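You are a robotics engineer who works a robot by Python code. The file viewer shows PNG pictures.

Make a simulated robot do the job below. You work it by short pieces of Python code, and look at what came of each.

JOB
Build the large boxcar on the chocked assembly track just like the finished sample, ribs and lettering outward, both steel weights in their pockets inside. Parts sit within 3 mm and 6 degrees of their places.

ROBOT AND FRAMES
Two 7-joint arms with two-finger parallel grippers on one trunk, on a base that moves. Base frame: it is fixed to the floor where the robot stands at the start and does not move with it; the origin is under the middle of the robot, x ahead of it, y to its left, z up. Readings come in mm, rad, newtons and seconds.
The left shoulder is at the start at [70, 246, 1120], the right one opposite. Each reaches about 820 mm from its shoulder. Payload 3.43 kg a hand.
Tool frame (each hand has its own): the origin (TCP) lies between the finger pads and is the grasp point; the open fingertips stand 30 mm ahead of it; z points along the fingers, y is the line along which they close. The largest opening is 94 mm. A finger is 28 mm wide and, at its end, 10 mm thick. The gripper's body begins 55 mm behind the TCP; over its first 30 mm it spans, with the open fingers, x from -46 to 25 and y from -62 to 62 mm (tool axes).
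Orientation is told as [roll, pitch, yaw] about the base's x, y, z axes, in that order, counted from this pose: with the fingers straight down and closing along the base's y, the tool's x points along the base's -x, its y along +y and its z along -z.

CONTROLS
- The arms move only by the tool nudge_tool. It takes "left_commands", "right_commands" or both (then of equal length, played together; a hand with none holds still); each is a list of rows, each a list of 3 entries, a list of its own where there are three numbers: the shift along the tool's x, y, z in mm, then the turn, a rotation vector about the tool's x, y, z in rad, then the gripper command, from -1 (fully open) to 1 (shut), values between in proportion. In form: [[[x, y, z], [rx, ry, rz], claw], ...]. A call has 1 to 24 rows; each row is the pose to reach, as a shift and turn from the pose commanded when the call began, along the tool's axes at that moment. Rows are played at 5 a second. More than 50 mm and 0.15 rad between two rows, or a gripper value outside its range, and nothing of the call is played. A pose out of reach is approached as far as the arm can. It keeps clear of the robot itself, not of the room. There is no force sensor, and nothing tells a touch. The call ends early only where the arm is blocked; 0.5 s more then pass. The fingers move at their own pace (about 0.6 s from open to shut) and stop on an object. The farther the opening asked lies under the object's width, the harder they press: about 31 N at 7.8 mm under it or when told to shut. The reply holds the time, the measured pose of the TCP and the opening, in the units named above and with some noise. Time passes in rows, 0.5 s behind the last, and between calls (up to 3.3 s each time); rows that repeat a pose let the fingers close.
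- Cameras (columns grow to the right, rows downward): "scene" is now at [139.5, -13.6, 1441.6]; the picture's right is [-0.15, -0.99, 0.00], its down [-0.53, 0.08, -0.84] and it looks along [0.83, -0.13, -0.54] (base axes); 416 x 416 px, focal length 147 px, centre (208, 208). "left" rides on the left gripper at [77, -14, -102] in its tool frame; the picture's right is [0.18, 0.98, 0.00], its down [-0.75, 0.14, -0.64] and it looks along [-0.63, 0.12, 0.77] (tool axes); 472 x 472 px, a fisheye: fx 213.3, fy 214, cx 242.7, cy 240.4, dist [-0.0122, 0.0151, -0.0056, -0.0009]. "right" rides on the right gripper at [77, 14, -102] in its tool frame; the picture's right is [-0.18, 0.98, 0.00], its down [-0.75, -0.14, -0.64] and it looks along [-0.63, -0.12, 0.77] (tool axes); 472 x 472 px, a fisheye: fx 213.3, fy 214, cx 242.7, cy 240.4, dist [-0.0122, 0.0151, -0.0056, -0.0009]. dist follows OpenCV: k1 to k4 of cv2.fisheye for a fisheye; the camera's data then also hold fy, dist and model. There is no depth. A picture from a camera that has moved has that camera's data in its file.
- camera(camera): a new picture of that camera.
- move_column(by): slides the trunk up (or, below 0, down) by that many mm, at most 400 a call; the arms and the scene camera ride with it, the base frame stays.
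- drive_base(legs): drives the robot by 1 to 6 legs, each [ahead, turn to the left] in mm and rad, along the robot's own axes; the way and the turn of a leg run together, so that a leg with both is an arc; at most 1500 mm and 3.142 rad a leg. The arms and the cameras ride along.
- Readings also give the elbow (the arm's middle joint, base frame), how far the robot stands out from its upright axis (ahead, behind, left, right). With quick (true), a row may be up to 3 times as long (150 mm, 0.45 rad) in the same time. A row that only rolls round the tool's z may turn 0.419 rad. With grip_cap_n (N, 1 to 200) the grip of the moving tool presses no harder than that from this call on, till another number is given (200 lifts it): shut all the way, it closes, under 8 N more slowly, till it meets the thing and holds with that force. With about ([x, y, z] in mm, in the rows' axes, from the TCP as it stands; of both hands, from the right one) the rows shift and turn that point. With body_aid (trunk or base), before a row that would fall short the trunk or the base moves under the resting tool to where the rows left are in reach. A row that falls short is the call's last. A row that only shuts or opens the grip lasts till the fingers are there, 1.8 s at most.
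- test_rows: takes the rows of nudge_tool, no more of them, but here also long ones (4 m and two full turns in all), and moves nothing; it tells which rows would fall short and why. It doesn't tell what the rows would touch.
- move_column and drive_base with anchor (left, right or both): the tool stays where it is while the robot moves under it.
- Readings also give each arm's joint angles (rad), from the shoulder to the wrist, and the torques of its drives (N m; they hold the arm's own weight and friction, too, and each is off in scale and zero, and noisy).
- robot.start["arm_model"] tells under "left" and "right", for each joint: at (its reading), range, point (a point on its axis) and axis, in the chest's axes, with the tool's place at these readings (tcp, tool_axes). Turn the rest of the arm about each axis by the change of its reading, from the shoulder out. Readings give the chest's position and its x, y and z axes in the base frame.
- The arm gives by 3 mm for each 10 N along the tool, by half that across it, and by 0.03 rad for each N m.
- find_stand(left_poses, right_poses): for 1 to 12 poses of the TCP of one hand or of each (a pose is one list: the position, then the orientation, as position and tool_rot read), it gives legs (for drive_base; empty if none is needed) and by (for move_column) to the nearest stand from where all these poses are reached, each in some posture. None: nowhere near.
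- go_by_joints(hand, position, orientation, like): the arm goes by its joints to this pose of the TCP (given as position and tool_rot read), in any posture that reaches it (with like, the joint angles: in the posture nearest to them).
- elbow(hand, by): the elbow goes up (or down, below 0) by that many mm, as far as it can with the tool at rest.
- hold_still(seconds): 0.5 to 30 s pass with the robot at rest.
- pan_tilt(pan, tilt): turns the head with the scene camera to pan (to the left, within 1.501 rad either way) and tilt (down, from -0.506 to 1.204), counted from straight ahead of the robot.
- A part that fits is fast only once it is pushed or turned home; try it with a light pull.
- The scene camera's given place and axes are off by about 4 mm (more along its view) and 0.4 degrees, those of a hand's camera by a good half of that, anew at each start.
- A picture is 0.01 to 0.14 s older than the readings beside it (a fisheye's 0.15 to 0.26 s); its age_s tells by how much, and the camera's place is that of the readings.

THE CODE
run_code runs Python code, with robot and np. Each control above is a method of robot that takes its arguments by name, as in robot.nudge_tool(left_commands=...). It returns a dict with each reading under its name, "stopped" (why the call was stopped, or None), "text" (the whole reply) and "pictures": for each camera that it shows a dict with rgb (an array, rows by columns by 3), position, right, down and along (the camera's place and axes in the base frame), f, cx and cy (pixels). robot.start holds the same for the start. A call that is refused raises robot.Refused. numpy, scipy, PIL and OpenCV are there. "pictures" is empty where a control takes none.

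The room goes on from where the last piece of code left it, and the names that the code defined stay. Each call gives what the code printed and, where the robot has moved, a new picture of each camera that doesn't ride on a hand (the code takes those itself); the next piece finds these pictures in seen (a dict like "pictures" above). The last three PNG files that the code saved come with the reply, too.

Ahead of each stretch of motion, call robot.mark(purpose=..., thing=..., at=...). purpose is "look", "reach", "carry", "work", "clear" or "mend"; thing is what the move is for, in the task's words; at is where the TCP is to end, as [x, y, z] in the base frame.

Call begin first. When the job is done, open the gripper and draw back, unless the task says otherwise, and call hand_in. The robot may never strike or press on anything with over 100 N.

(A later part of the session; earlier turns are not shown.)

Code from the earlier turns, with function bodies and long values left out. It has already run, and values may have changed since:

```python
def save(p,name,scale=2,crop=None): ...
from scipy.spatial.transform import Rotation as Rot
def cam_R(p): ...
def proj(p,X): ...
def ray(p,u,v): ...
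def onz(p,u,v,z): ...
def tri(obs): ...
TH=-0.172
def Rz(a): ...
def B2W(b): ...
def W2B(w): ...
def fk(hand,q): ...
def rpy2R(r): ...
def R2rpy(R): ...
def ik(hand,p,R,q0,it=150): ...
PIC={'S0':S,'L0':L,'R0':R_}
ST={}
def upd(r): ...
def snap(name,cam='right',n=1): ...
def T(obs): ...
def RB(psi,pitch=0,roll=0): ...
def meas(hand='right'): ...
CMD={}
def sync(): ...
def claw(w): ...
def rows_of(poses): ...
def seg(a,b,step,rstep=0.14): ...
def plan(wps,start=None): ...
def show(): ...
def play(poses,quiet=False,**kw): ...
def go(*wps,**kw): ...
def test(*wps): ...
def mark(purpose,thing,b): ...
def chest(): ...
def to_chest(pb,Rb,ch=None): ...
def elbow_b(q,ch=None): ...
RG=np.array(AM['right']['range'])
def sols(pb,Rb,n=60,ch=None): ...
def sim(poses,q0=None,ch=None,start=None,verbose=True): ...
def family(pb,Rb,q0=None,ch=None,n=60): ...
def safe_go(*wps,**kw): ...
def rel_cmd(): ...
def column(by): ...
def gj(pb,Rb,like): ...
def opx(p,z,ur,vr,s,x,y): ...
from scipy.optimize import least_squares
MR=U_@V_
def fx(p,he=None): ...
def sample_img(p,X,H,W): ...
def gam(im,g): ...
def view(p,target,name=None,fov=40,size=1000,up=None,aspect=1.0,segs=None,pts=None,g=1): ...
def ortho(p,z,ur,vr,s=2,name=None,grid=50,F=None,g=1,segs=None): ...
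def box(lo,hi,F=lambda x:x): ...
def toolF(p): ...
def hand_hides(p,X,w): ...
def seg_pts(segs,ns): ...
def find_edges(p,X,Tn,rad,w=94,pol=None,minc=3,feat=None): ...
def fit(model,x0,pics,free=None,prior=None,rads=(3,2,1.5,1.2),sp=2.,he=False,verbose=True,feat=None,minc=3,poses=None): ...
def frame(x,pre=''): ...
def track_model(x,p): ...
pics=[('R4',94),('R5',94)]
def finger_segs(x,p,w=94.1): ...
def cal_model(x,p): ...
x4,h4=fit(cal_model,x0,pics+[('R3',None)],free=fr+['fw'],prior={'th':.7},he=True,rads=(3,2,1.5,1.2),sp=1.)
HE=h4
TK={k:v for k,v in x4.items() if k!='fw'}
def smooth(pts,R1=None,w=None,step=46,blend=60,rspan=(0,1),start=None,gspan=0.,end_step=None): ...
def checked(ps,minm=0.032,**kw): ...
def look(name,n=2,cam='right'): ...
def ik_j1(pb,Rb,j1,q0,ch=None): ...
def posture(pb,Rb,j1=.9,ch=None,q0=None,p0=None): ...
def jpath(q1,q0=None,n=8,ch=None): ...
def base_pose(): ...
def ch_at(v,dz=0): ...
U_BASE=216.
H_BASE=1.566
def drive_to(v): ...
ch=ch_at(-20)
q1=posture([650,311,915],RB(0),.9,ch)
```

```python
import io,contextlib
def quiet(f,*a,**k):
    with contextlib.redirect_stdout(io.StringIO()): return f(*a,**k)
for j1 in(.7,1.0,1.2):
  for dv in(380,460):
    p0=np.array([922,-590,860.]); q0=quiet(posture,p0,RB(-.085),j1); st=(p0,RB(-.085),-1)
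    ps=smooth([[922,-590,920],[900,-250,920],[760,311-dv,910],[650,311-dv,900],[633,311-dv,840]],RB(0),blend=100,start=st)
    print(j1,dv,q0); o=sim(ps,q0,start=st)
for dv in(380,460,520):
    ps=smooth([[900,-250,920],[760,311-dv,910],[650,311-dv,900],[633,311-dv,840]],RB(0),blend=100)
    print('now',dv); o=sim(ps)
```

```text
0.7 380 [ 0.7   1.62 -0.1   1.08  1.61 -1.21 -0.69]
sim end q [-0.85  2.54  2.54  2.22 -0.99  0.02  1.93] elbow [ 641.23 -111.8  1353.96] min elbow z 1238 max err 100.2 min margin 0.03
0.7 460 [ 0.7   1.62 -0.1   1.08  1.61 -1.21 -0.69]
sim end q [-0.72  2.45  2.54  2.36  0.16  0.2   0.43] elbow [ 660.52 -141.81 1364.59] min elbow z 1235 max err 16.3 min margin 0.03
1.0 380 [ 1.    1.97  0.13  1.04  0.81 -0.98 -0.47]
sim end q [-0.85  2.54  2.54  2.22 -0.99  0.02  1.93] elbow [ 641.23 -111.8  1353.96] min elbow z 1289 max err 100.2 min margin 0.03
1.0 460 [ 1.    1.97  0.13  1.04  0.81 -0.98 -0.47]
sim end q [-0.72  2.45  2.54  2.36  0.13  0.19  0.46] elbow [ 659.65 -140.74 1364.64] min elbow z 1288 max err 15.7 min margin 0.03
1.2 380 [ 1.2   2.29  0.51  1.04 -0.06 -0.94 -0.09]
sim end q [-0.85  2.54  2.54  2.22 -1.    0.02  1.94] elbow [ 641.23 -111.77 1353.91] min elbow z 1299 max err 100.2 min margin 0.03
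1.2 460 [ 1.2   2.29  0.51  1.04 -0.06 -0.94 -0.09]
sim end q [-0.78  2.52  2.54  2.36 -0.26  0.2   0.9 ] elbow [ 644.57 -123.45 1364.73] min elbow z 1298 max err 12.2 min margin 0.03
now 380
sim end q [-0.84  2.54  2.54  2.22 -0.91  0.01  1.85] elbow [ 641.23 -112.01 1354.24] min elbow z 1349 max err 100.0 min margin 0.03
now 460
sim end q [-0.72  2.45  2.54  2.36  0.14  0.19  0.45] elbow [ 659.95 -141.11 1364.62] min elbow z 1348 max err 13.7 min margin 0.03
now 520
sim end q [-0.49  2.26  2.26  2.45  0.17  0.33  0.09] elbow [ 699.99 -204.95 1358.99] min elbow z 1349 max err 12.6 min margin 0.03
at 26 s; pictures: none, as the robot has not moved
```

```python
def after(legs,b=None):
    u,v,h=b or base_pose()
    for d,t in legs:
        c=d*np.sinc(t/2/np.pi); u+=c*np.cos(h+t/2); v+=c*np.sin(h+t/2); h+=t
    return u,v,h
def ch_of(b,z=None):
    return B2W([b[0],b[1],ST['chest position'][2] if z is None else z]),Rz(b[2]+TH)
def carried(pose,b0,b1):
    Rr=Rz(b1[2]-b0[2]); return (Rr@(pose[0]-[b0[0],b0[1],0])+[b1[0],b1[1],0],Rr@pose[1],pose[2])
HOME=(216.,-365.,1.566)
def legs_to(g,tol=(6,8,.012)):
    b=base_pose(); W=np.array([1/tol[0],1/tol[1],1/tol[2]])
    s=least_squares(lambda z:(np.array(after([z],b))-g)*W,[np.sign(g[1]-b[1])*np.hypot(g[0]-b[0],g[1]-b[1]),g[2]-b[2]])
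    if np.abs(s.fun).max()<1: return [list(s.x)]
    d,t=s.x
    s=least_squares(lambda z:np.r_[(np.array(after(z.reshape(2,2),b))-g)*W,(z[0]-z[2])/300,(z[1]-z[3])*.3],[d/2,t/2,d/2,t/2])
    return s.x.reshape(2,2).tolist()
def drive(legs):
    b0=base_pose(); pc,Rc=rel_cmd()
    r=upd(robot.drive_base(legs=[[float(a),float(b)] for a,b in legs]))
    if r['stopped']: print(r['text'])
    c,A=chest(); CMD['p']=W2B(c+A@pc); CMD['R']=Rz(-TH)@A@Rc
    print('base',np.round(base_pose(),3).tolist(),'planned',np.round(after(legs,b0),3).tolist(),'legs',np.round(legs,3).tolist(),'tcp',meas()[0])
    if r['stopped']: raise RuntimeError('drive stopped')
cur=(CMD['p'],CMD['R'],-1)
for lg in([100,.75],[150,.7],[250,.6]):
    b=after([lg]); st=carried(cur,base_pose(),b); print(lg,np.round(b,2),st[0],R2rpy(st[1]))
    print('  sweep',[carried(cur,base_pose(),after([np.array(lg)*s]))[0][:2].round().tolist() for s in(.2,.4,.6,.8)])
    ps=smooth([[650,311,910],[633,311,840]],RB(0),start=st,rspan=(0,.8)); o=sim(ps,start=st,ch=ch_of(b))
    ps=smooth([[650,311,910],[633,311,840]],RB(np.pi),start=st,rspan=(0,.8)); o=sim(ps,start=st,ch=ch_of(b))
```

```text
[100, 0.75] [ 179.33 -275.08    2.31] [803.01  68.39 915.  ] [0.   0.   2.24]
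  sweep [[922.0, -415.0], [920.0, -289.0], [899.0, -164.0], [860.0, -44.0]]
sim end q [-0.37  1.96  1.92  1.36  0.25 -0.67  0.97] elbow [ 491.56  160.86 1294.9 ] min elbow z 1295 max err 0.0 min margin 0.19
sim end q [ 0.64  1.93  1.37  1.36 -0.55 -0.79 -1.63] elbow [ 553.36   97.71 1276.85] min elbow z 1277 max err 0.0 min margin 0.18
[150, 0.7] [ 165.01 -227.83    2.26] [805.08  84.04 915.  ] [0.   0.   2.19]
  sweep [[921.0, -412.0], [918.0, -283.0], [898.0, -156.0], [860.0, -33.0]]
sim end q [-0.36  2.02  1.88  1.5   0.31 -0.57  0.83] elbow [ 492.5   191.32 1310.46] min elbow z 1310 max err 0.0 min margin 0.18
sim end q [ 0.61  1.99  1.37  1.5  -0.62 -0.7  -1.65] elbow [ 558.52  115.91 1292.98] min elbow z 1293 max err 0.0 min margin 0.17
[250, 0.6] [ 143.23 -130.47    2.16] [811.24 115.94 915.  ] [0.   0.   2.09]
  sweep [[918.0, -406.0], [915.0, -272.0], [896.0, -139.0], [861.0, -9.0]]
sim end q [-0.27  2.09  1.77  1.74  0.39 -0.41  0.52] elbow [ 506.89  245.27 1334.14] min elbow z 1334 max err 0.0 min margin 0.18
sim end q [ 0.55  2.1   1.35  1.74 -0.74 -0.54 -1.71] elbow [ 566.16  156.2  1320.39] min elbow z 1320 max err 0.0 min margin 0.15
at 26 s; pictures: none, as the robot has not moved
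```

```python
mark('reach','wheelset 1',[640,311,910])
drive([[100,.75]])
p=look('T1'); save(PIC['T1'],'a.png',2)
CMD['p'],CMD['R']=p['pt'],p['Rt']
checked(smooth([[740,180,935],[655,320,910]],RB(0)))
p=look('T2'); save(PIC['T2'],'b.png',2)
ortho(p,818,(560,790),(200,510),4,'c.png',10)
```

```text
base [179.415, -273.833, 2.315] planned [179.332, -275.078, 2.315] legs [[100.0, 0.75]] tcp [800.54  69.34 918.3 ]
T1 cam tcp [800.9   68.65 918.37] rpy [   0.17   -0.99 2240.99] off cmd [-2.41 -0.95  3.81] [0.76 1.23 1.04] w 94.1
t 33.6 tcp [655.45 320.31 909.1 ] err [ 0.45  0.31 -0.9 ] rot err(mrad) [-1.  3. -3.] open 94.1 q [-0.27  2.09  1.78  1.36  0.35 -0.84  0.97] chest [ 178.47 -275.42 1220.2 ]
T2 cam tcp [655.04 321.39 910.19] rpy [-0.77  5.5  -1.14] off cmd [0.04 1.39 0.19] [-0.77  5.5  -1.14] w 94.1
at 34 s; pictures: scene, a.png, b.png, c.png
```

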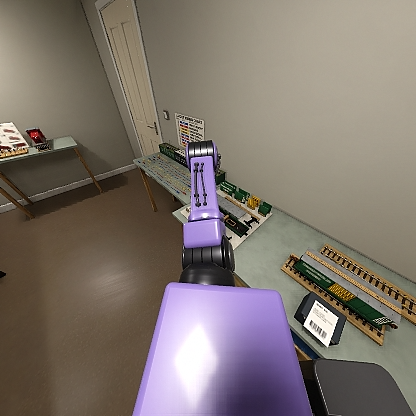

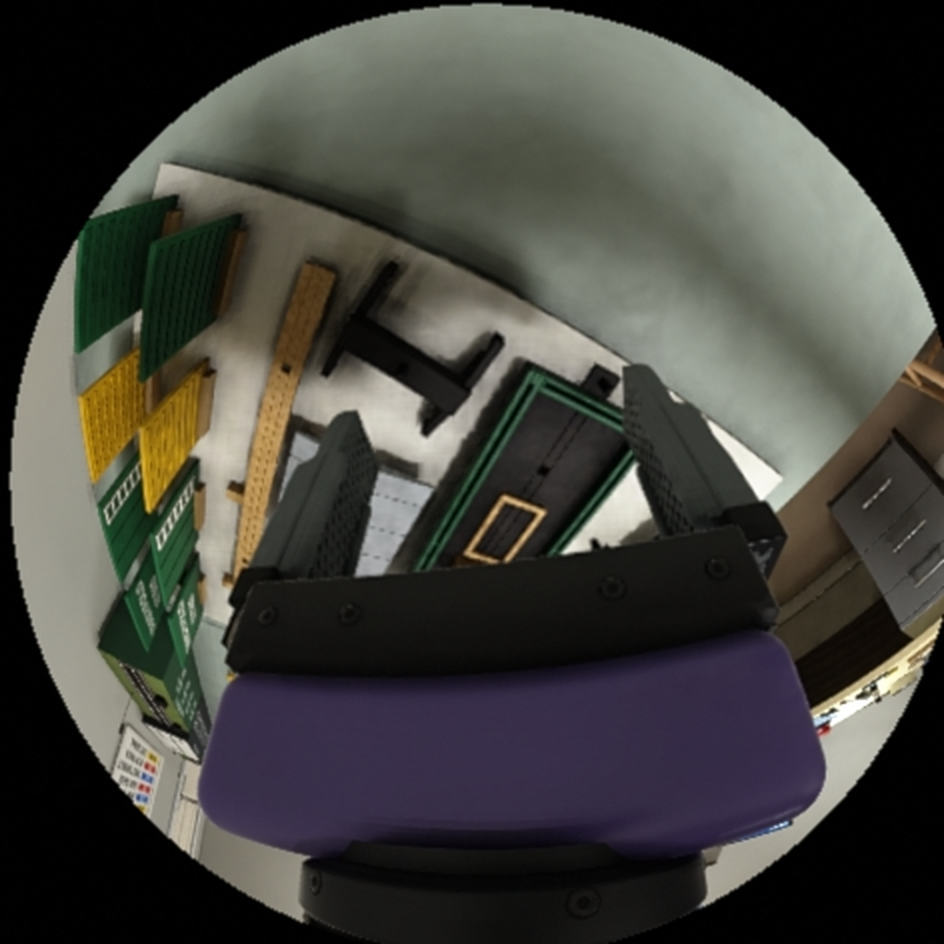

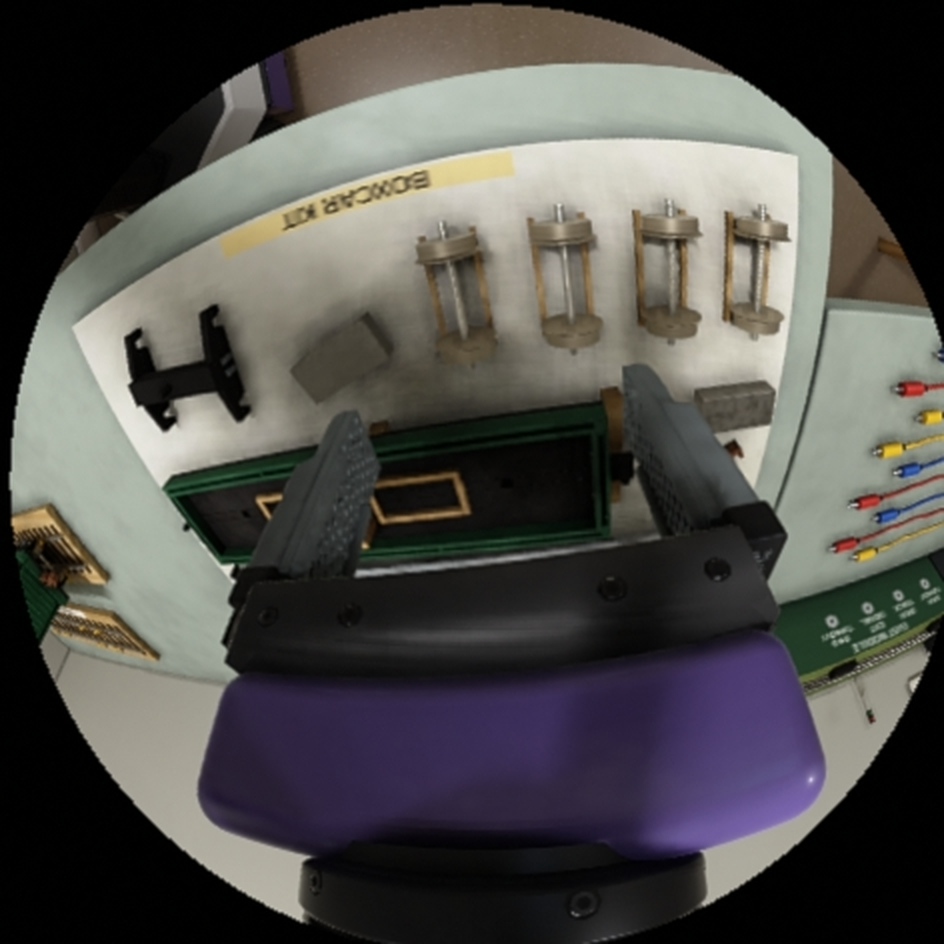

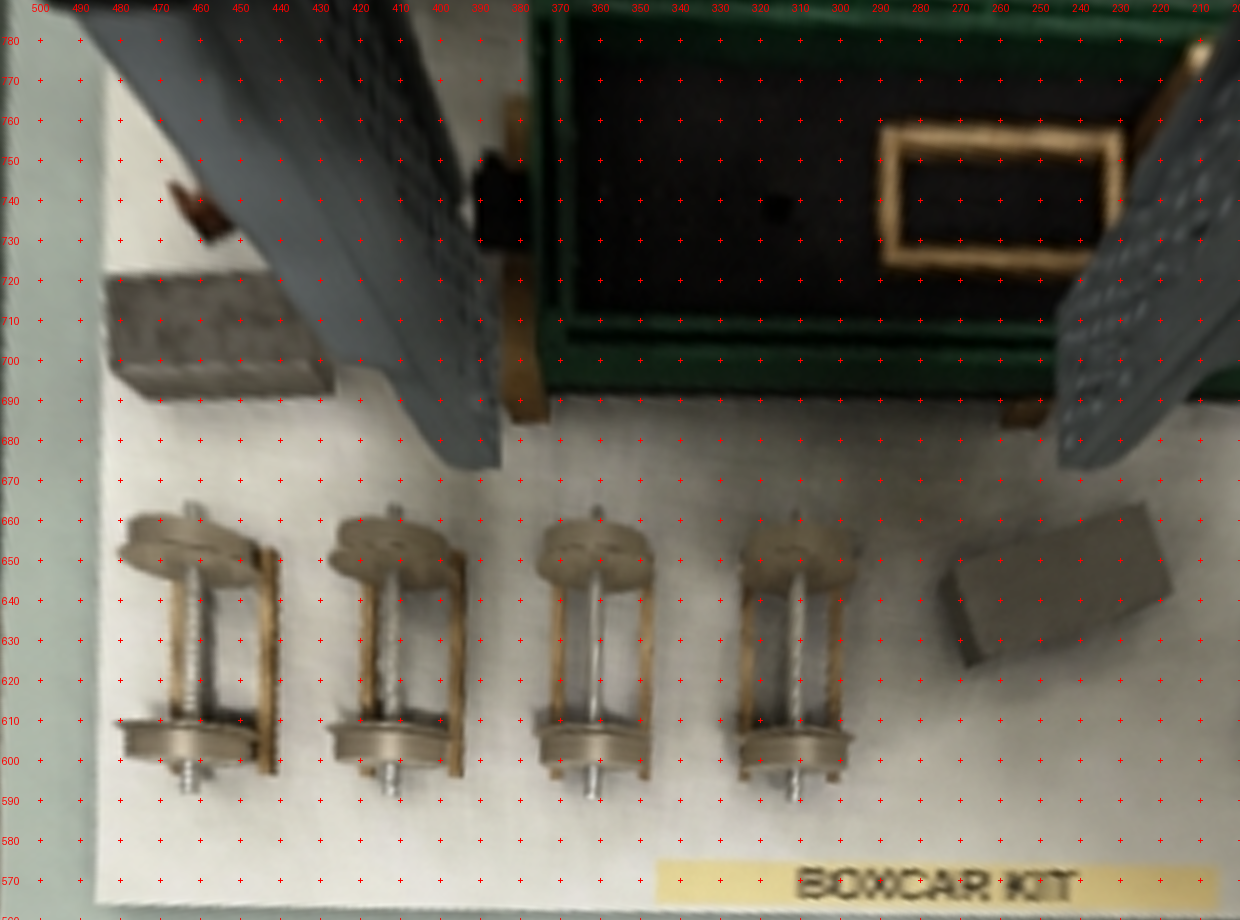

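```python
view(fx('T1'),[930,200,810],'a.png',75,1200,g=.75,aspect=.8)
view(fx('R3'),[850,250,810],'b.png',70,1200,g=.75,aspect=.8)
view(fx('L1'),[760,420,805],'c.png',35,1000,up=[1,0,0],g=.75)
```

```text
at 34 s; pictures: a.png, b.png, c.png
```

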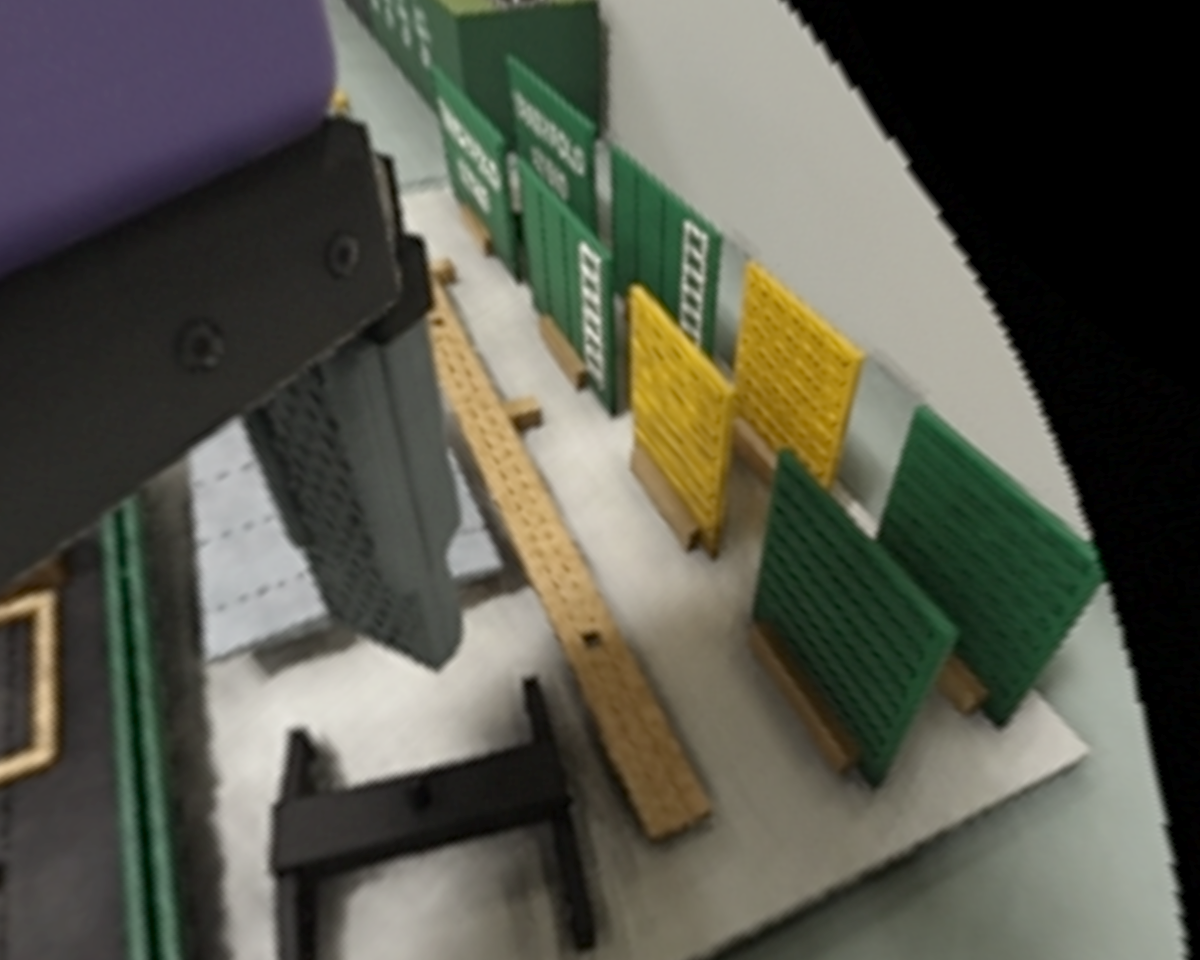

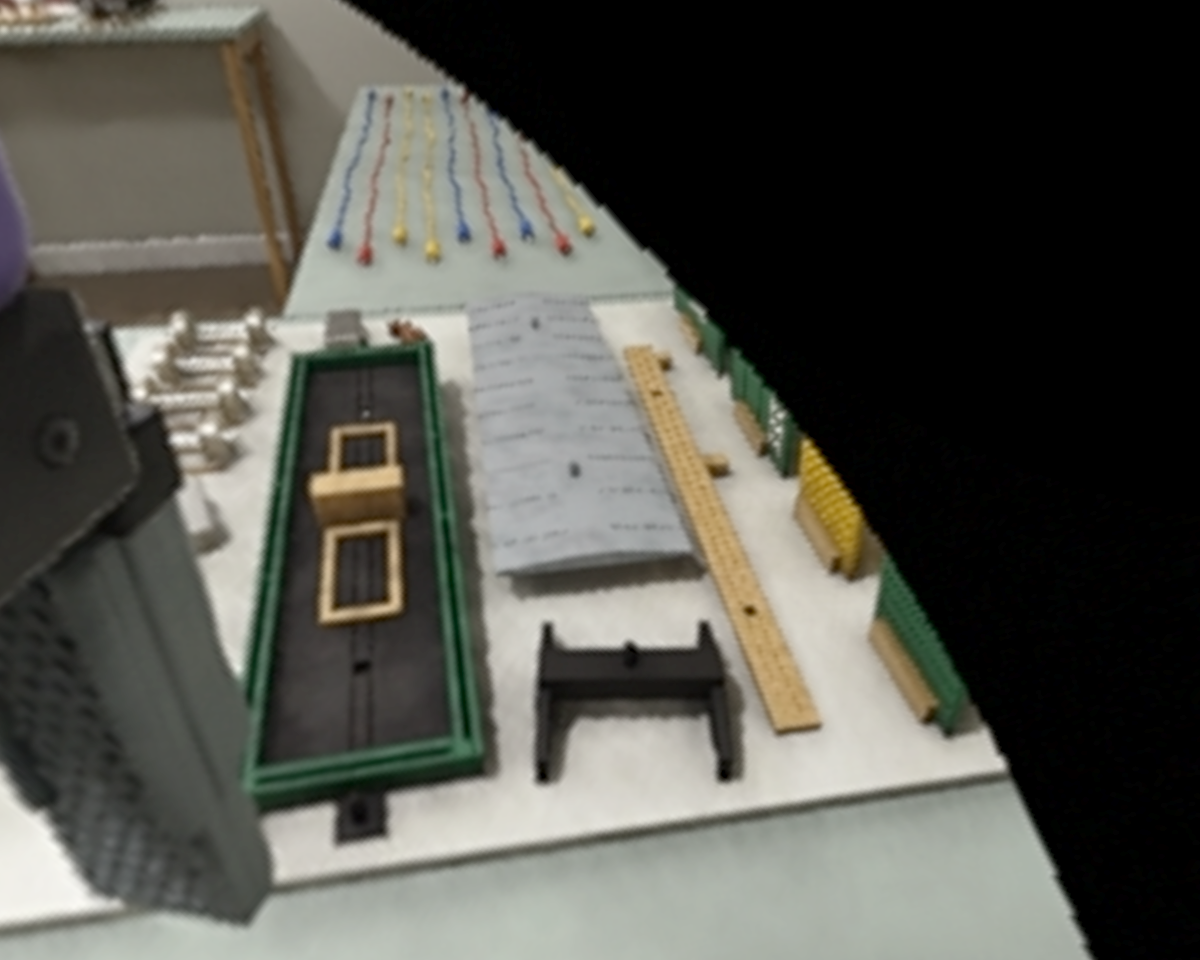

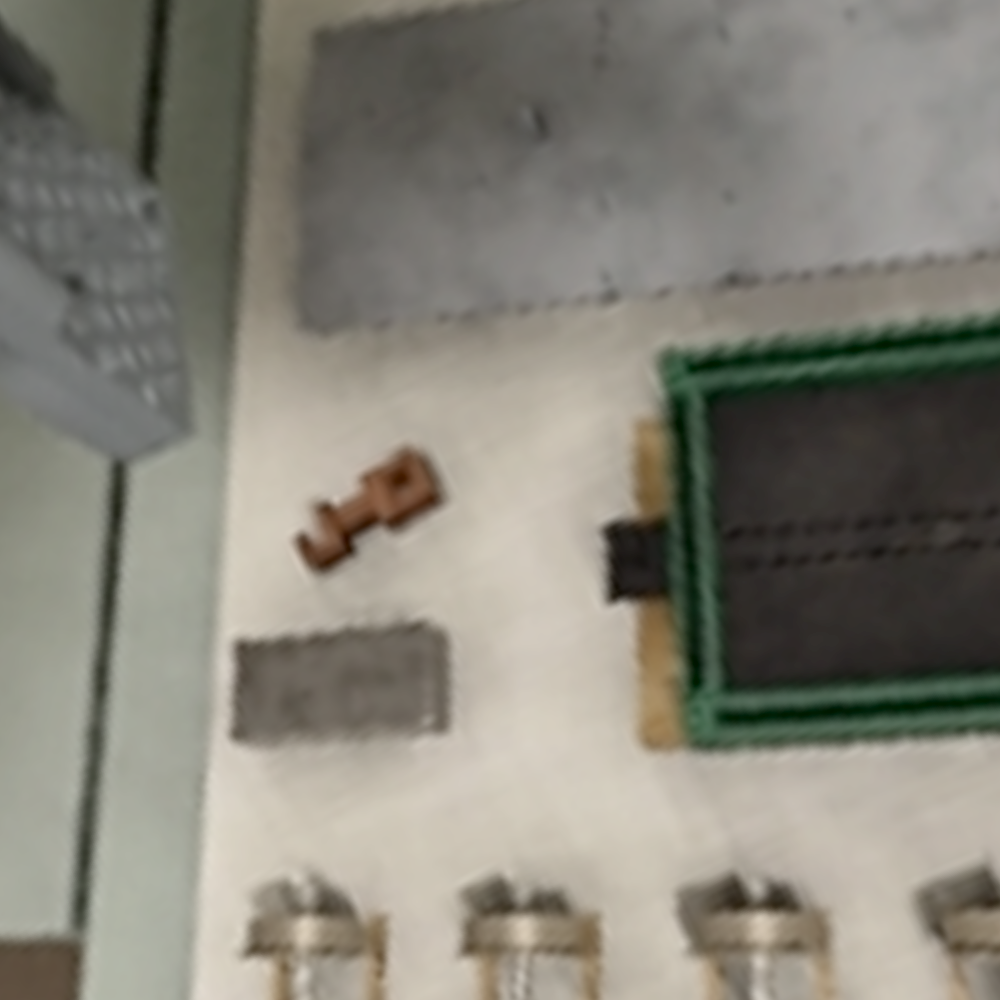

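```python
def resync(p): CMD['p'],CMD['R']=p['pt'].copy(),p['Rt'].copy()
resync(fx('T2'))
checked(smooth([[626,311,878]],RB(0),w=24))
p=look('T3'); save(PIC['T3'],'a.png',2)
view(p,[625,335,820],'b.png',50,1100,up=[1,0,0],aspect=.8,g=.8)
```

```text
t 35.1 tcp [625.3  311.01 876.2 ] err [-0.7   0.01 -1.8 ] rot err(mrad) [ 3.   -4.   -0.99] open 23.7 q [-0.31  2.08  1.86  1.46  0.28 -0.68  0.97] chest [ 178.36 -275.34 1220.2 ]
T3 cam tcp [625.42 311.79 878.84] rpy [ 3.24 -2.37 -0.46] off cmd [-0.58  0.79  0.84] [ 3.24 -2.37 -0.46] w 23.7
at 36 s; pictures: scene, a.png, b.png
```

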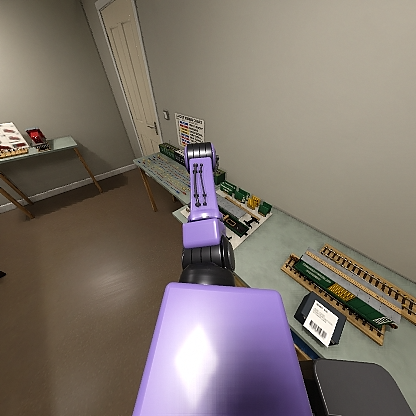

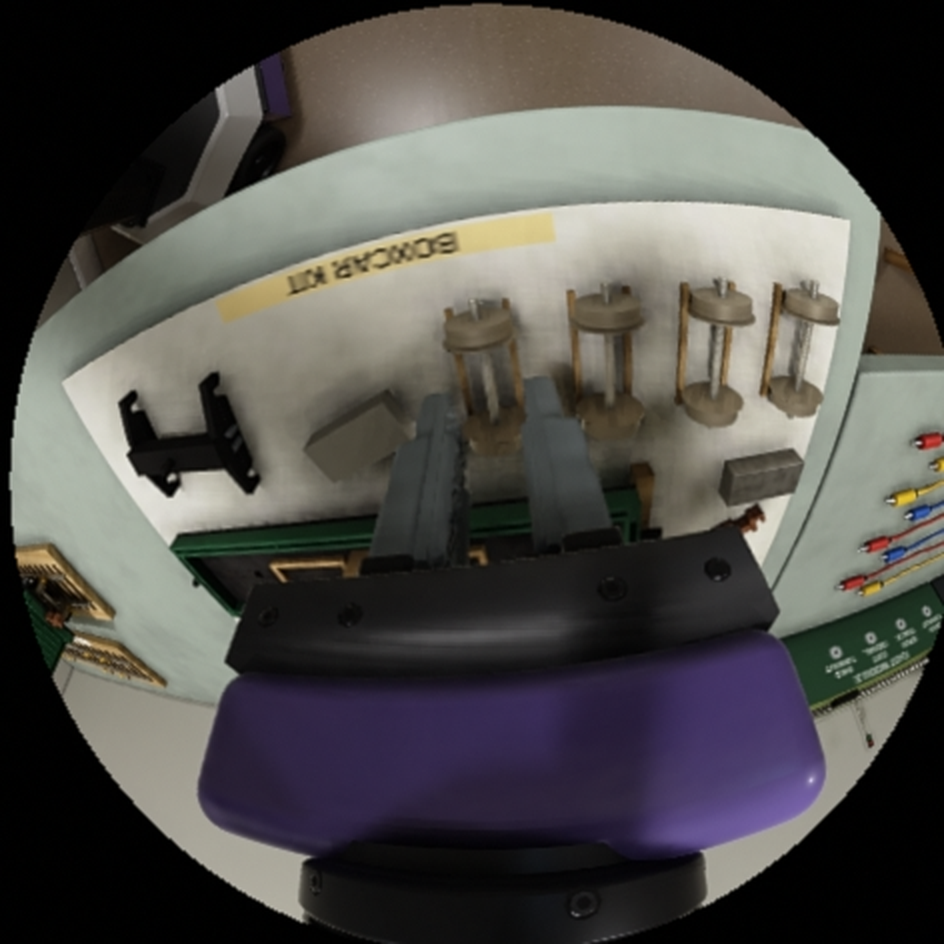

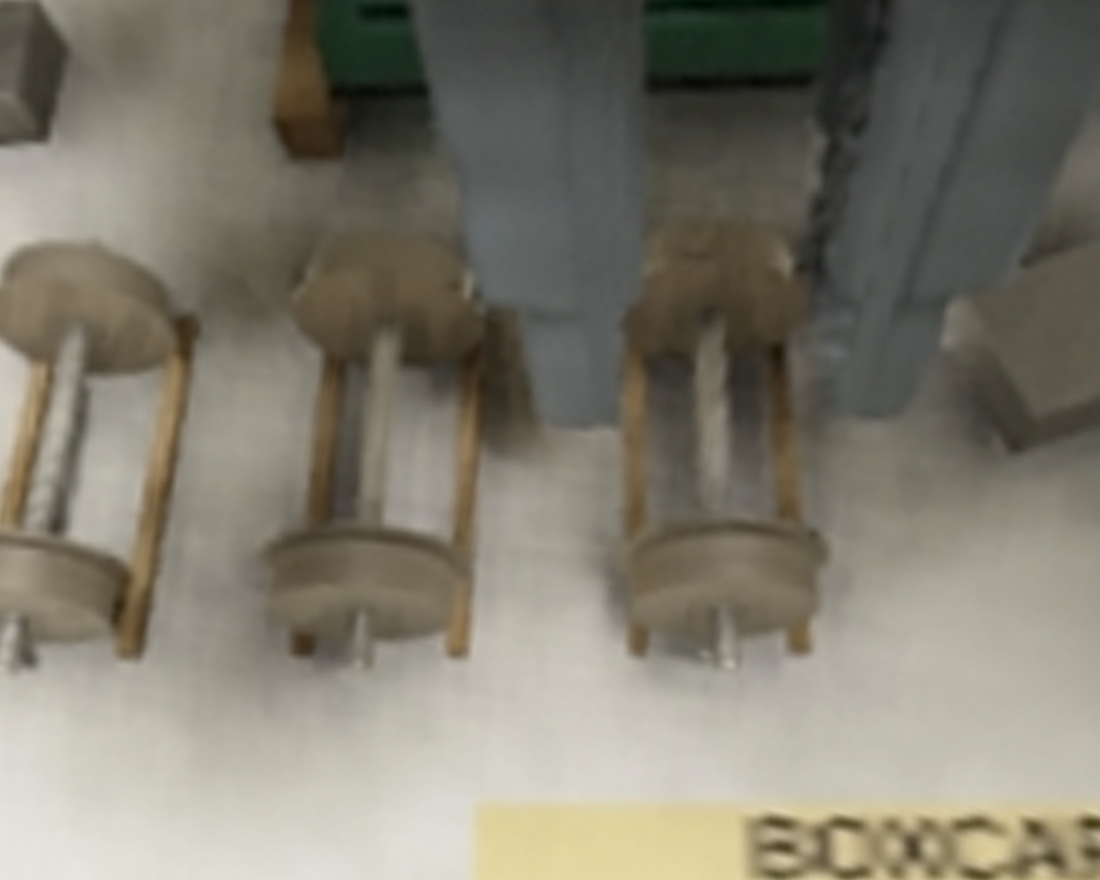

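```python
def arc(F,a,r,p0,p1,n=6):
    ph=np.linspace(p0,p1,n+1); Q=[F([a,r*np.sin(t),r*np.cos(t)]) for t in ph]
    return [(Q[i],Q[i+1],None) for i in range(n)]
def wheel_segs(x,p,pre='',axle=True):
    F,R,o=frame(x,pre); F0,R0_,o0=frame(p.get('x0',x),pre); c=R0_.T@(p['position']-o0); f0=np.arctan2(c[1],c[2]); sg=[]; s=np.sign(c[0])
    sg+=arc(F,s*x['af'],x['rf'],f0-1.3,f0+1.3)
    if abs(c[0])>45: sg+=arc(F,s*x['ao'],x['rt'],f0+np.pi-1.1,f0+np.pi-.35,2)+arc(F,s*x['ao'],x['rt'],f0+np.pi+.35,f0+np.pi+1.1,2)
    sg+=arc(F,-s*x['af'],x['rf'],f0+np.pi-1.5,f0+np.pi-.3,3)+arc(F,-s*x['af'],x['rf'],f0+np.pi+.3,f0+np.pi+1.5,3)
    sg+=arc(F,-s*x['ao'],x['rt'],f0-.9,f0-.3,2)+arc(F,-s*x['ao'],x['rt'],f0+.3,f0+.9,2)
    for k in(-1,1):
        t=f0+k*1.48; sg.append((F([s*(x['af']+3.5),x['rt']*np.sin(t),x['rt']*np.cos(t)]),F([s*(x['ao']-.5),x['rt']*np.sin(t),x['rt']*np.cos(t)]),None))
        t=f0+k*1.57
        if axle: sg.append((F([-12,x['ra']*np.sin(t),x['ra']*np.cos(t)]),F([12,x['ra']*np.sin(t),x['ra']*np.cos(t)]),None))
    return sg
def tray_segs(x,p):
    F,R,o=frame(x,'t'); eu,ev=R[:,0],R[:,1]
    return [(F([x['lu'],x['lv0']+2,.2]),F([x['lu'],x['lv1']-2,.2]),None),(F([3,x['lv0'],.2]),F([x['lu']-2,x['lv0'],.2]),None),(F([3,x['lv1'],.2]),F([x['lu']-2,x['lv1'],.2]),None),
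            (F([0,-120,0]),F([0,-5,0]),eu),(F([0,-440,0]),F([0,-320,0]),eu),(F([5,0,0]),F([130,0,0]),-ev),(F([5,-x['tW'],0]),F([110,-x['tW'],0]),ev)]
def ws_all(x,p):
    sg=tray_segs(x,p)
    for i in range(4):
        y=dict(x); q=dict(p); y0=dict(p.get('x0',x))
        for d in(y,y0): d['u'],d['v'],d['yaw']=d['u%d'%i],d['v%d'%i],d['y%d'%i]
        q['x0']=y0; sg+=wheel_segs(y,q,axle=False)
    return sg
WS=dict(z=819.,af=21.5,ao=29,rf=15,rt=13,ra=2,tu=563.5,tv=497,tz=804,tyaw=-.008,lu=13,lv0=-295,lv1=-152,tW=452)
for i in range(4): WS.update({'u%d'%i:627+.5*i,'v%d'%i:311+50*i,'y%d'%i:-.008})
for nm in('T2','T3'):
    p=fx(nm); view(p,[625,370,820],nm+'.png',80,1200,up=[1,0,0],aspect=.6,g=.8,segs=[s[:2] for s in ws_all(WS,p)])
```

```text
at 36 s; pictures: T2.png, T3.png
```

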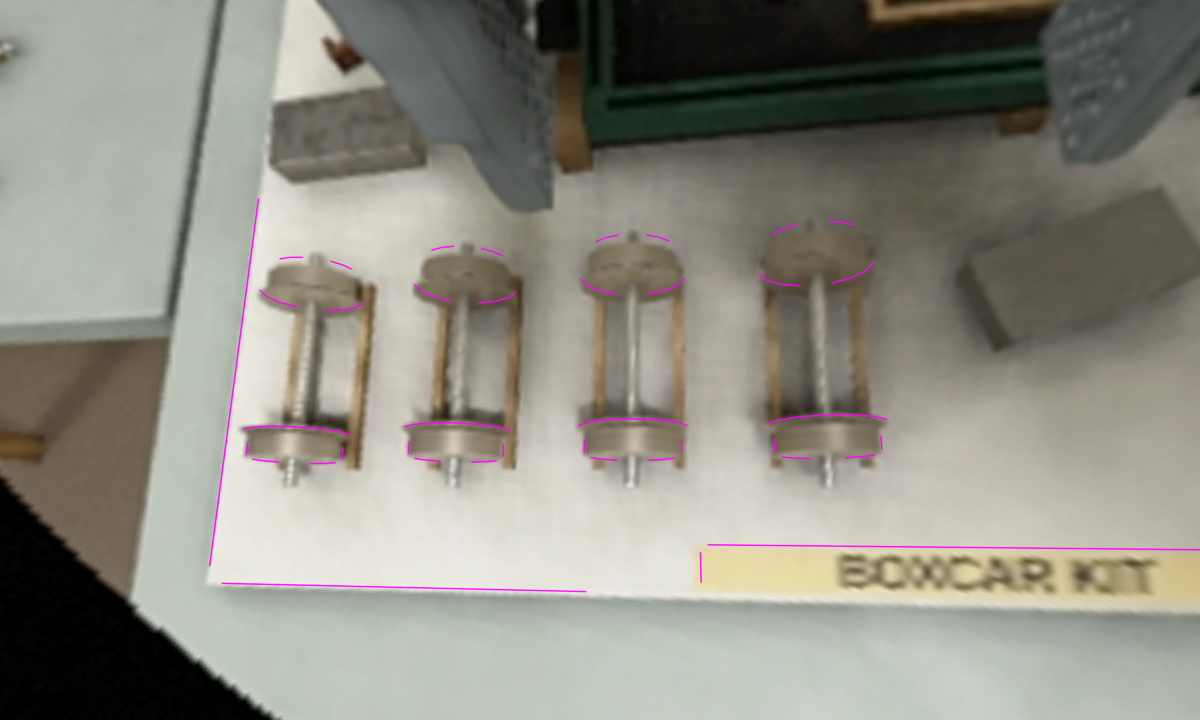

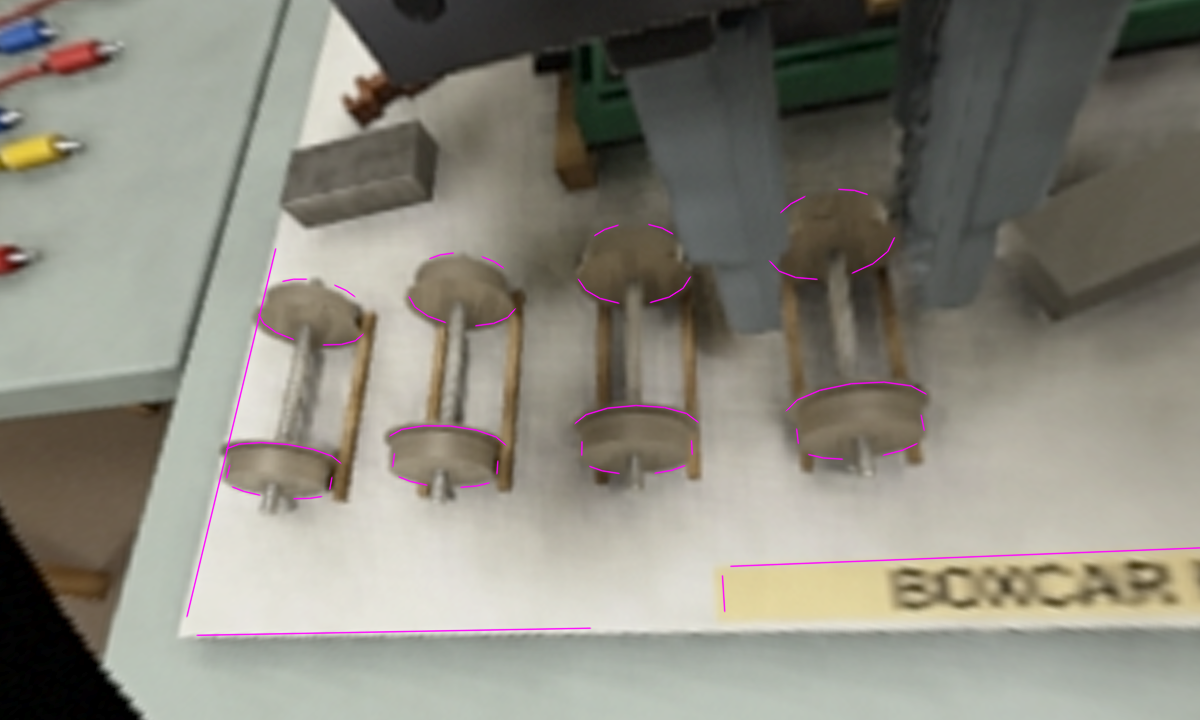

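```python
WS=fit(ws_all,WS,[('T2',94),('T3',24)],sp=1.5,rads=(2.5,1.5,1.2))
# all right-hand views of the tray, tray edges only
y=fit(tray_segs,WS,[('T2',94),('T3',24),('R3',94),('R2',94),('R1',94),('T1',94)],free=['tu','tv','tz','tyaw','tW','lu','lv0','lv1'],rads=(3,2,1.5))
y=fit(tray_segs,y,[('T2',94),('T3',24),('R3',94),('R2',94),('R1',94),('T1',94)],free=['tu','tv','tz','tyaw','tW','lu','lv0','lv1'],rads=(2,1.5),poses=(1.,.002))
```

```text
{'z': 819.0, 'af': 21.5, 'ao': 29.0, 'rf': 15.0, 'rt': 13.0, 'ra': 2.0, 'tu': 563.5, 'tv': 497.0, 'tz': 804.0, 'tyaw': -0.008, 'lu': 13.0, 'lv0': -291.79, 'lv1': -151.91, 'tW': 452.0, 'u0': 627.0, 'v0': 311.0, 'y0': -0.008, 'u1': 627.5, 'v1': 361.0, 'y1': -0.008, 'u2': 628.0, 'v2': 411.0, 'y2': -0.008, 'u3': 628.5, 'v3': 461.0, 'y3': -0.008}
  n [528, 438] med|r| [0.47, 0.69]
{'tu': 562.9, 'tv': 495.46, 'tz': 806.57, 'tyaw': -0.0124, 'tW': 449.05, 'lu': 13.76, 'lv0': -298.21, 'lv1': -148.88}
  n [303, 279, 63, 184, 228, 0] med|r| [0.24, 0.28, 0.42, 0.27, 0.81, None]
{'tu': 562.73, 'tv': 495.52, 'tz': 806.69, 'tyaw': -0.0123, 'tW': 448.54, 'lu': 13.45, 'lv0': -298.3, 'lv1': -148.94}
  n [304, 290, 62, 192, 238, 0] med|r| [0.08, 0.09, 0.1, 0.16, 0.14, None]
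[[ 0.   -0.13  0.88 -0.03  0.98  0.38]
 [ 0.32 -0.06 -0.81  1.31  1.43  0.72]
 [ 0.22  3.32 -0.6  -4.93 -0.3  -1.6 ]
 [ 0.27 -0.74 -0.14 -4.15  0.12 -0.32]
 [-2.53 -0.04  0.89  1.76  1.51 -0.02]
 [ 0.    0.    0.    0.    0.    0.  ]]
at 36 s; pictures: none, as the robot has not moved
```

```python
def fit(model,x0,pics,free=None,prior=None,rads=(3,2,1.5,1.2),sp=2.,he=False,verbose=True,feat=None,minc=3,poses=None,wts=None):
    x=dict(x0); free=list(x0) if free is None else list(free); prior=prior or {}; h=HE.copy(); dp=np.zeros((len(pics),6)); K=np.array([1,1,1,1e-3,1e-3,1e-3])
    def cam(i,h,dp):
        p=fx(pics[i][0],h)
        if poses:
            p['position']=p['position']+dp[i,:3]; p['pt']=p['pt']+dp[i,:3]; Q=Rot.from_rotvec(dp[i,3:]).as_matrix(); p['right'],p['down'],p['along']=cam_R(p)@Q.T
            p['pt']=p['position']+Q@(p['pt']-p['position']); p['Rt']=Q@p['Rt']
        return p
    isang=lambda k:k.endswith(('yaw','rx','ry')) or (k[0]=='y' and k[1:].isdigit())
    sc=np.array([.01 if isang(k) else 1. for k in free])
    for rad in rads:
        D=[]
        for i,(nm,w) in enumerate(pics):
            p=cam(i,h,dp); p['name']=nm; p['x0']=dict(x); sg=model(x,p); ns=[max(1,int(np.linalg.norm(np.subtract(s[1],s[0]))/sp)) for s in sg]
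            X,Tn=seg_pts(sg,ns); pol=np.vstack([np.tile(s[2] if len(s)>2 and s[2] is not None else np.zeros(3),(n,1)) for s,n in zip(sg,ns)])
            e,n,ok,b=find_edges(p,X,Tn,rad,w,pol,minc,feat)
            idx=np.concatenate([np.full(m,j) for j,m in enumerate(ns)]); tt=np.concatenate([(np.arange(m)+.5)/m for m in ns])
            D.append((p,idx[ok],tt[ok,None],e[ok],n[ok]))
        def unpack(z):
            xx=dict(x); xx.update({k:x[k]+d*s for k,d,s in zip(free,z,sc)}); k=len(free)
            hh=h+z[k:k+6]*K if he else h; k+=6*he
            return xx,hh,(dp+z[k:].reshape(-1,6)*K if poses else dp)
        def res(z):
            xx,hh,dd=unpack(z); out=[]
            for i,(p0,idx,tt,e,n) in enumerate(D):
                p=cam(i,hh,dd) if (he or poses) else p0
                sg=model(xx,dict(p0,pt=p['pt'],Rt=p['Rt'])); A=np.array([s[0] for s in sg],float); B=np.array([s[1] for s in sg],float)
                out.append(((proj(p,A[idx]+tt*(B-A)[idx])-e)*n).sum(1) if len(idx) else np.zeros(0))
            pr=[(xx[k]-x0[k])/s for k,s in prior.items() if k in free]
            if he: pr+=list(hh/[2,2,2,.004,.004,.004])
            if poses: pr+=list((dd/np.array([poses[0]]*3+[poses[1]]*3)).ravel())
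            return out,np.array(pr)
        z=np.zeros(len(free)+6*he+(dp.size if poses else 0)); flat=lambda o:np.r_[np.concatenate(o[0]),o[1]]
        o=res(z); r0=flat(o); m=len(r0)-len(o[1]); J=np.array([(flat(res(z+1e-3*e_))-r0)/1e-3 for e_ in np.eye(len(z))]).T
        wv=np.concatenate([np.full(len(r),(wts or {}).get(nm,1.)) for r,(nm,_) in zip(o[0],pics)])
        for _ in range(15):
            r=r0+J@z; w_=np.r_[wv/(1+(r[:m]/max(.35,rad/4))**2)/.8**2,np.ones(len(r)-m)]
            Hs=J.T@(J*w_[:,None])+1e-3*np.eye(len(z)); z=np.linalg.solve(Hs,-J.T@(w_*r0))
        rr=res(z)[0]; x,h,dp=unpack(z)
    sd=np.sqrt(np.diag(np.linalg.inv(Hs))); fit.dp=dp
    if verbose:
        print(' '.join('%s=%.*f(%.*f)'%(k,4 if s<1 else 2,x[k],4 if s<1 else 2,d*s) for k,s,d in zip(free,sc,sd))); print('  n',[len(r) for r in rr],'med|r|',[round(float(np.median(np.abs(r))),2) if len(r) else None for r in rr])
        if he: print('  HE',h/K,'tool shift',MR.T@h[:3],'sd',sd[len(free):len(free)+6])
        if poses: print(dp/K)
    return (x,h) if he else x
WS.update({k:y[k] for k in['tu','tv','tz','tyaw','tW','lu','lv0','lv1']})
WS=fit(ws_all,WS,[('T2',94),('T3',24)],sp=1.5,rads=(2.5,1.5,1.2),poses=(.7,.0015))
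PIC['F3']=PIC['R3']
def cal2(x,p):
    n=p['name']
    if n=='F3': return finger_segs(x,p)
    if n in('R4','R5'): return track_model(x,p)
    return tray_segs(x,p)
x0=dict(TK,fw=13.4,**{k:WS[k] for k in['tu','tv','tz','tyaw','tW','lu','lv0','lv1']})
cp=[('R4',94),('R5',94),('T2',94),('T3',24),('R2',94),('R1',94),('R0',94),('F3',None)]
xc,hc=fit(cal2,x0,cp,free=[k for k in x0 if k!='la0'],he=True,rads=(2.5,1.5,1.2),wts={'F3':5})
xd,hd=fit(cal2,xc,cp,free=[k for k in x0 if k!='la0'],he=True,rads=(2.5,1.5,1.2),wts={'F3':5},poses=(.6,.0012))
```

```text
z=824.30(3.54) af=19.44(0.43) ao=27.21(0.57) rf=14.41(0.40) rt=12.79(0.31) ra=2.00(31.62) tu=562.76(0.56) tv=491.97(3.44) tz=810.55(3.83) tyaw=-0.0128(0.0011) lu=13.58(0.30) lv0=-292.00(6.08) lv1=-145.77(3.04) tW=439.44(9.14) u0=623.72(1.39) v0=311.52(0.69) y0=-0.0159(0.0074) u1=624.37(1.40) v1=360.03(0.86) y1=-0.0083(0.0062) u2=625.05(1.42) v2=409.07(1.76) y2=-0.0133(0.0058) u3=625.62(1.43) v3=457.83(2.74) y3=-0.0173(0.0068)
  n [618, 606] med|r| [0.09, 0.1]
[[-0.5  -0.14  0.49 -0.62  0.3  -0.11]
 [ 0.5   0.14 -0.49  0.72  0.71  0.11]]
u=935.00(0.09) v=-473.45(0.08) z=815.90(0.28) yaw=-0.0874(0.0007) pitch=21.54(0.01) tw=7.75(0.13) tl=77.99(0.21) th=1.71(0.28) la1=-42.89(0.11) lb0=-93.30(0.33) lb1=93.18(0.42) bw=121.05(0.19) bl=371.24(0.35) fw=13.37(0.16) tu=563.05(0.17) tv=496.99(0.26) tz=805.62(0.28) tyaw=-0.0146(0.0006) tW=449.03(0.34) lu=13.95(0.10) lv0=-299.26(0.55) lv1=-149.96(0.35)
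  n [636, 488, 277, 281, 183, 172, 182, 26] med|r| [0.13, 0.13, 0.1, 0.23, 0.24, 0.42, 0.15, 0.13]
  HE [-2.06 -2.76  1.6   1.48 -1.45  0.37] tool shift [ 1.44 -1.82  3.  ] sd [0.11 0.19 0.19 0.73 0.42 0.42]
u=935.10(0.48) v=-473.05(0.47) z=815.32(0.92) yaw=-0.0843(0.0016) pitch=21.58(0.08) tw=7.78(0.13) tl=78.21(0.36) th=1.72(0.28) la1=-42.95(0.19) lb0=-93.39(0.46) lb1=93.32(0.53) bw=121.41(0.48) bl=372.15(1.36) fw=13.41(0.16) tu=562.64(0.60) tv=496.12(0.92) tz=806.33(0.61) tyaw=-0.0122(0.0014) tW=448.60(0.94) lu=13.81(0.10) lv0=-298.75(0.88) lv1=-149.39(0.60)
  n [620, 485, 279, 284, 183, 239, 181, 27] med|r| [0.12, 0.12, 0.06, 0.08, 0.15, 0.13, 0.14, 0.16]
  HE [-2.12 -2.79  1.59  1.42 -0.72 -1.79] tool shift [ 1.49 -1.88  3.01] sd [0.19 0.24 0.22 1.27 1.09 1.12]
[[-0.17  0.07 -0.06  1.52  0.21  0.11]
 [ 0.17 -0.07  0.06  0.52  0.08 -0.31]
 [ 0.02 -0.05  0.58 -0.33 -0.1   0.01]
 [ 0.24  0.13 -1.07  0.64  0.15  0.52]
 [ 0.38 -0.65 -0.12 -1.03 -0.45 -0.95]
 [-1.08  0.41  0.12  0.7   1.61  0.88]
 [ 0.45  0.16  0.49  0.81 -1.15 -0.17]
 [ 0.    0.    0.    0.    0.    0.  ]]
at 36 s; pictures: none, as the robot has not moved
```

```python
HE=hd.copy(); TK={k:xd[k] for k in TK}; WS.update({k:xd[k] for k in['tu','tv','tz','tyaw','tW','lu','lv0','lv1']})
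def blend_read(p):
    q=fx(p); d=(p['read'][0]+[0,0,.6]-q['pt'])*.5; p['position']=p['position']+B2W(d); p['blend']=d
for k in('T1','T2','T3'): blend_read(PIC[k])
def look(name,n=2,cam='right',hold=True):
    if hold: upd(robot.hold_still(seconds=.5))
    p=snap(name,cam,n); p['w']=ST['right_gripper_width']; p['read']=meas(); p['cmd']=(CMD['p'].copy(),CMD['R'].copy()); blend_read(p)
    q=fx(p); print(name,'tcp',q['pt'],'rpy',R2rpy(q['Rt'])*1000,'off cmd',q['pt']-CMD['p'],Rot.from_matrix(q['Rt']@CMD['R'].T).as_rotvec()*1000,'blend',p['blend'],'w',p['w'])
    return q
WS['z']=821.2
WS=fit(ws_all,WS,[('T2',94),('T3',24)],free=[k for k in WS if k not in('tu','tv','tz','tyaw','tW','lu','lv0','lv1','ra')],prior={'z':.7},sp=1.5,rads=(2.5,1.5,1.2),poses=(.5,.001))
```

```text
z=820.78(0.48) af=19.81(0.15) ao=27.82(0.13) rf=14.70(0.26) rt=13.03(0.16) u0=624.93(0.21) v0=311.24(0.29) y0=-0.0150(0.0075) u1=625.63(0.21) v1=360.84(0.26) y1=-0.0098(0.0062) u2=626.33(0.22) v2=410.88(0.32) y2=-0.0137(0.0057) u3=626.91(0.23) v3=460.76(0.45) y3=-0.0183(0.0067)
  n [619, 604] med|r| [0.08, 0.1]
[[-0.42  0.29  0.05  0.02  0.08  0.07]
 [ 0.33  0.33 -0.13  0.81  0.08  0.47]]
at 36 s; pictures: none, as the robot has not moved
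```

```python
resync(fx('T3'))
g=np.array([624.9,311.2,844.])
mark('reach','wheelset 1',g)
checked(smooth([g],RB(-.013),step=20,end_step=8))
def grip(w,cap=None,n=1):
    kw={} if cap is None else {'grip_cap_n':cap}
    play([(CMD['p'],CMD['R'],claw(w) if w>0 else 1.)]*n,**kw)
grip(0)
p=look('G1',hold=False)
view(p,p['pt']+[0,0,-22],'a.png',45,900,up=[1,0,0],g=.7)
```

```text
t 36.7 tcp [626.36 311.91 843.7 ] err [ 1.46  0.71 -0.3 ] rot err(mrad) [ 2.97 -2.04  1.  ] open 23.7 q [-0.35  1.98  1.92  1.4   0.23 -0.65  1.  ] chest [ 178.22 -275.16 1220.3 ]
t 37.2 tcp [626.44 312.02 843.6 ] err [ 1.54  0.82 -0.4 ] rot err(mrad) [ 2.97 -2.04  1.  ] open 2.5 q [-0.35  1.98  1.92  1.4   0.23 -0.65  1.  ] chest [ 178.14 -275.27 1220.2 ]
G1 tcp [626.08 312.36 844.56] rpy [  1.67  -1.85 -10.17] off cmd [1.18 1.16 0.56] [ 1.65 -1.87  2.83] blend [ 0.36 -0.34 -0.36] w 2.5
at 37 s; pictures: scene, a.png
```

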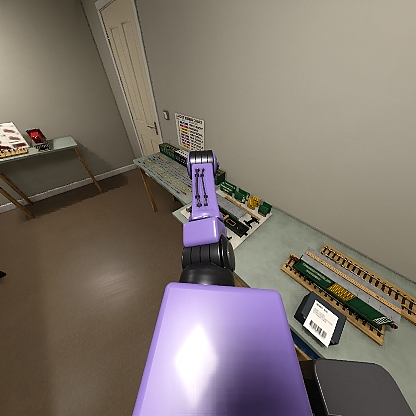

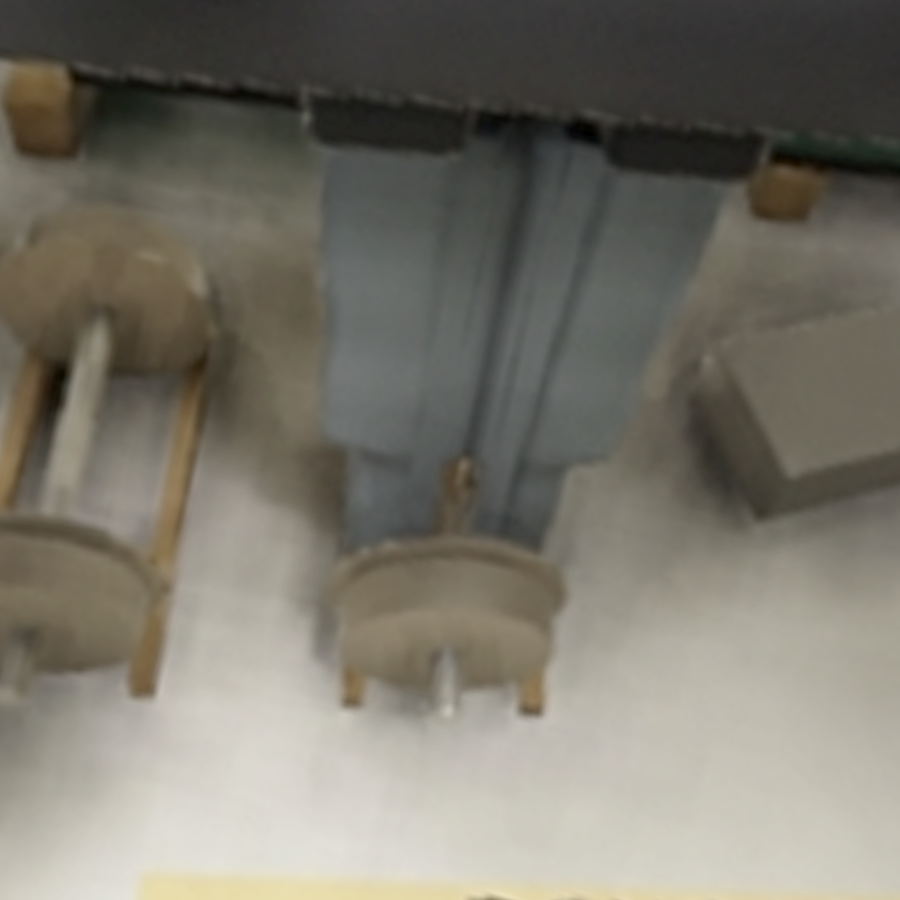

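```python
def rail_segs(x,p):
    F,R,o=frame(x); eu,ev=R[:,0],R[:,1]; sg=[]; F0,R0_,o0=frame(p.get('x0',x)); c=R0_.T@(p['position']-o0)
    for s in(-1,1):
        for k in(-1,1):
            a=s*x['g']/2+k*x['rw']/2
            if (c[0]-a)*k>12: continue
            for b0,b1 in((-178,-135),(-48,48),(135,178)):
                sg.append((F([a,b0,x['rh']]),F([a,b1,x['rh']]),None))
    return sg
RL=dict(TK,g=49.,rw=3.5,rh=8.)
RL=fit(rail_segs,RL,pics,free=['g','rw','rh'],rads=(2.5,1.5,1.2))
FT,RT,OT=frame(TK)
a=ortho(fx('R4'),RL['rh'],(-45,45),(45,145),10,None,5,F=FT,g=.8); b=ortho(fx('R5'),RL['rh'],(-45,45),(-145,-45),10,None,5,F=FT,g=.8)
a.save('a.png'); b.save('b.png')
```

```text
g=47.99(0.11) rw=3.95(0.14) rh=5.71(0.37)
  n [149, 204] med|r| [0.15, 0.14]
at 37 s; pictures: a.png, b.png
```

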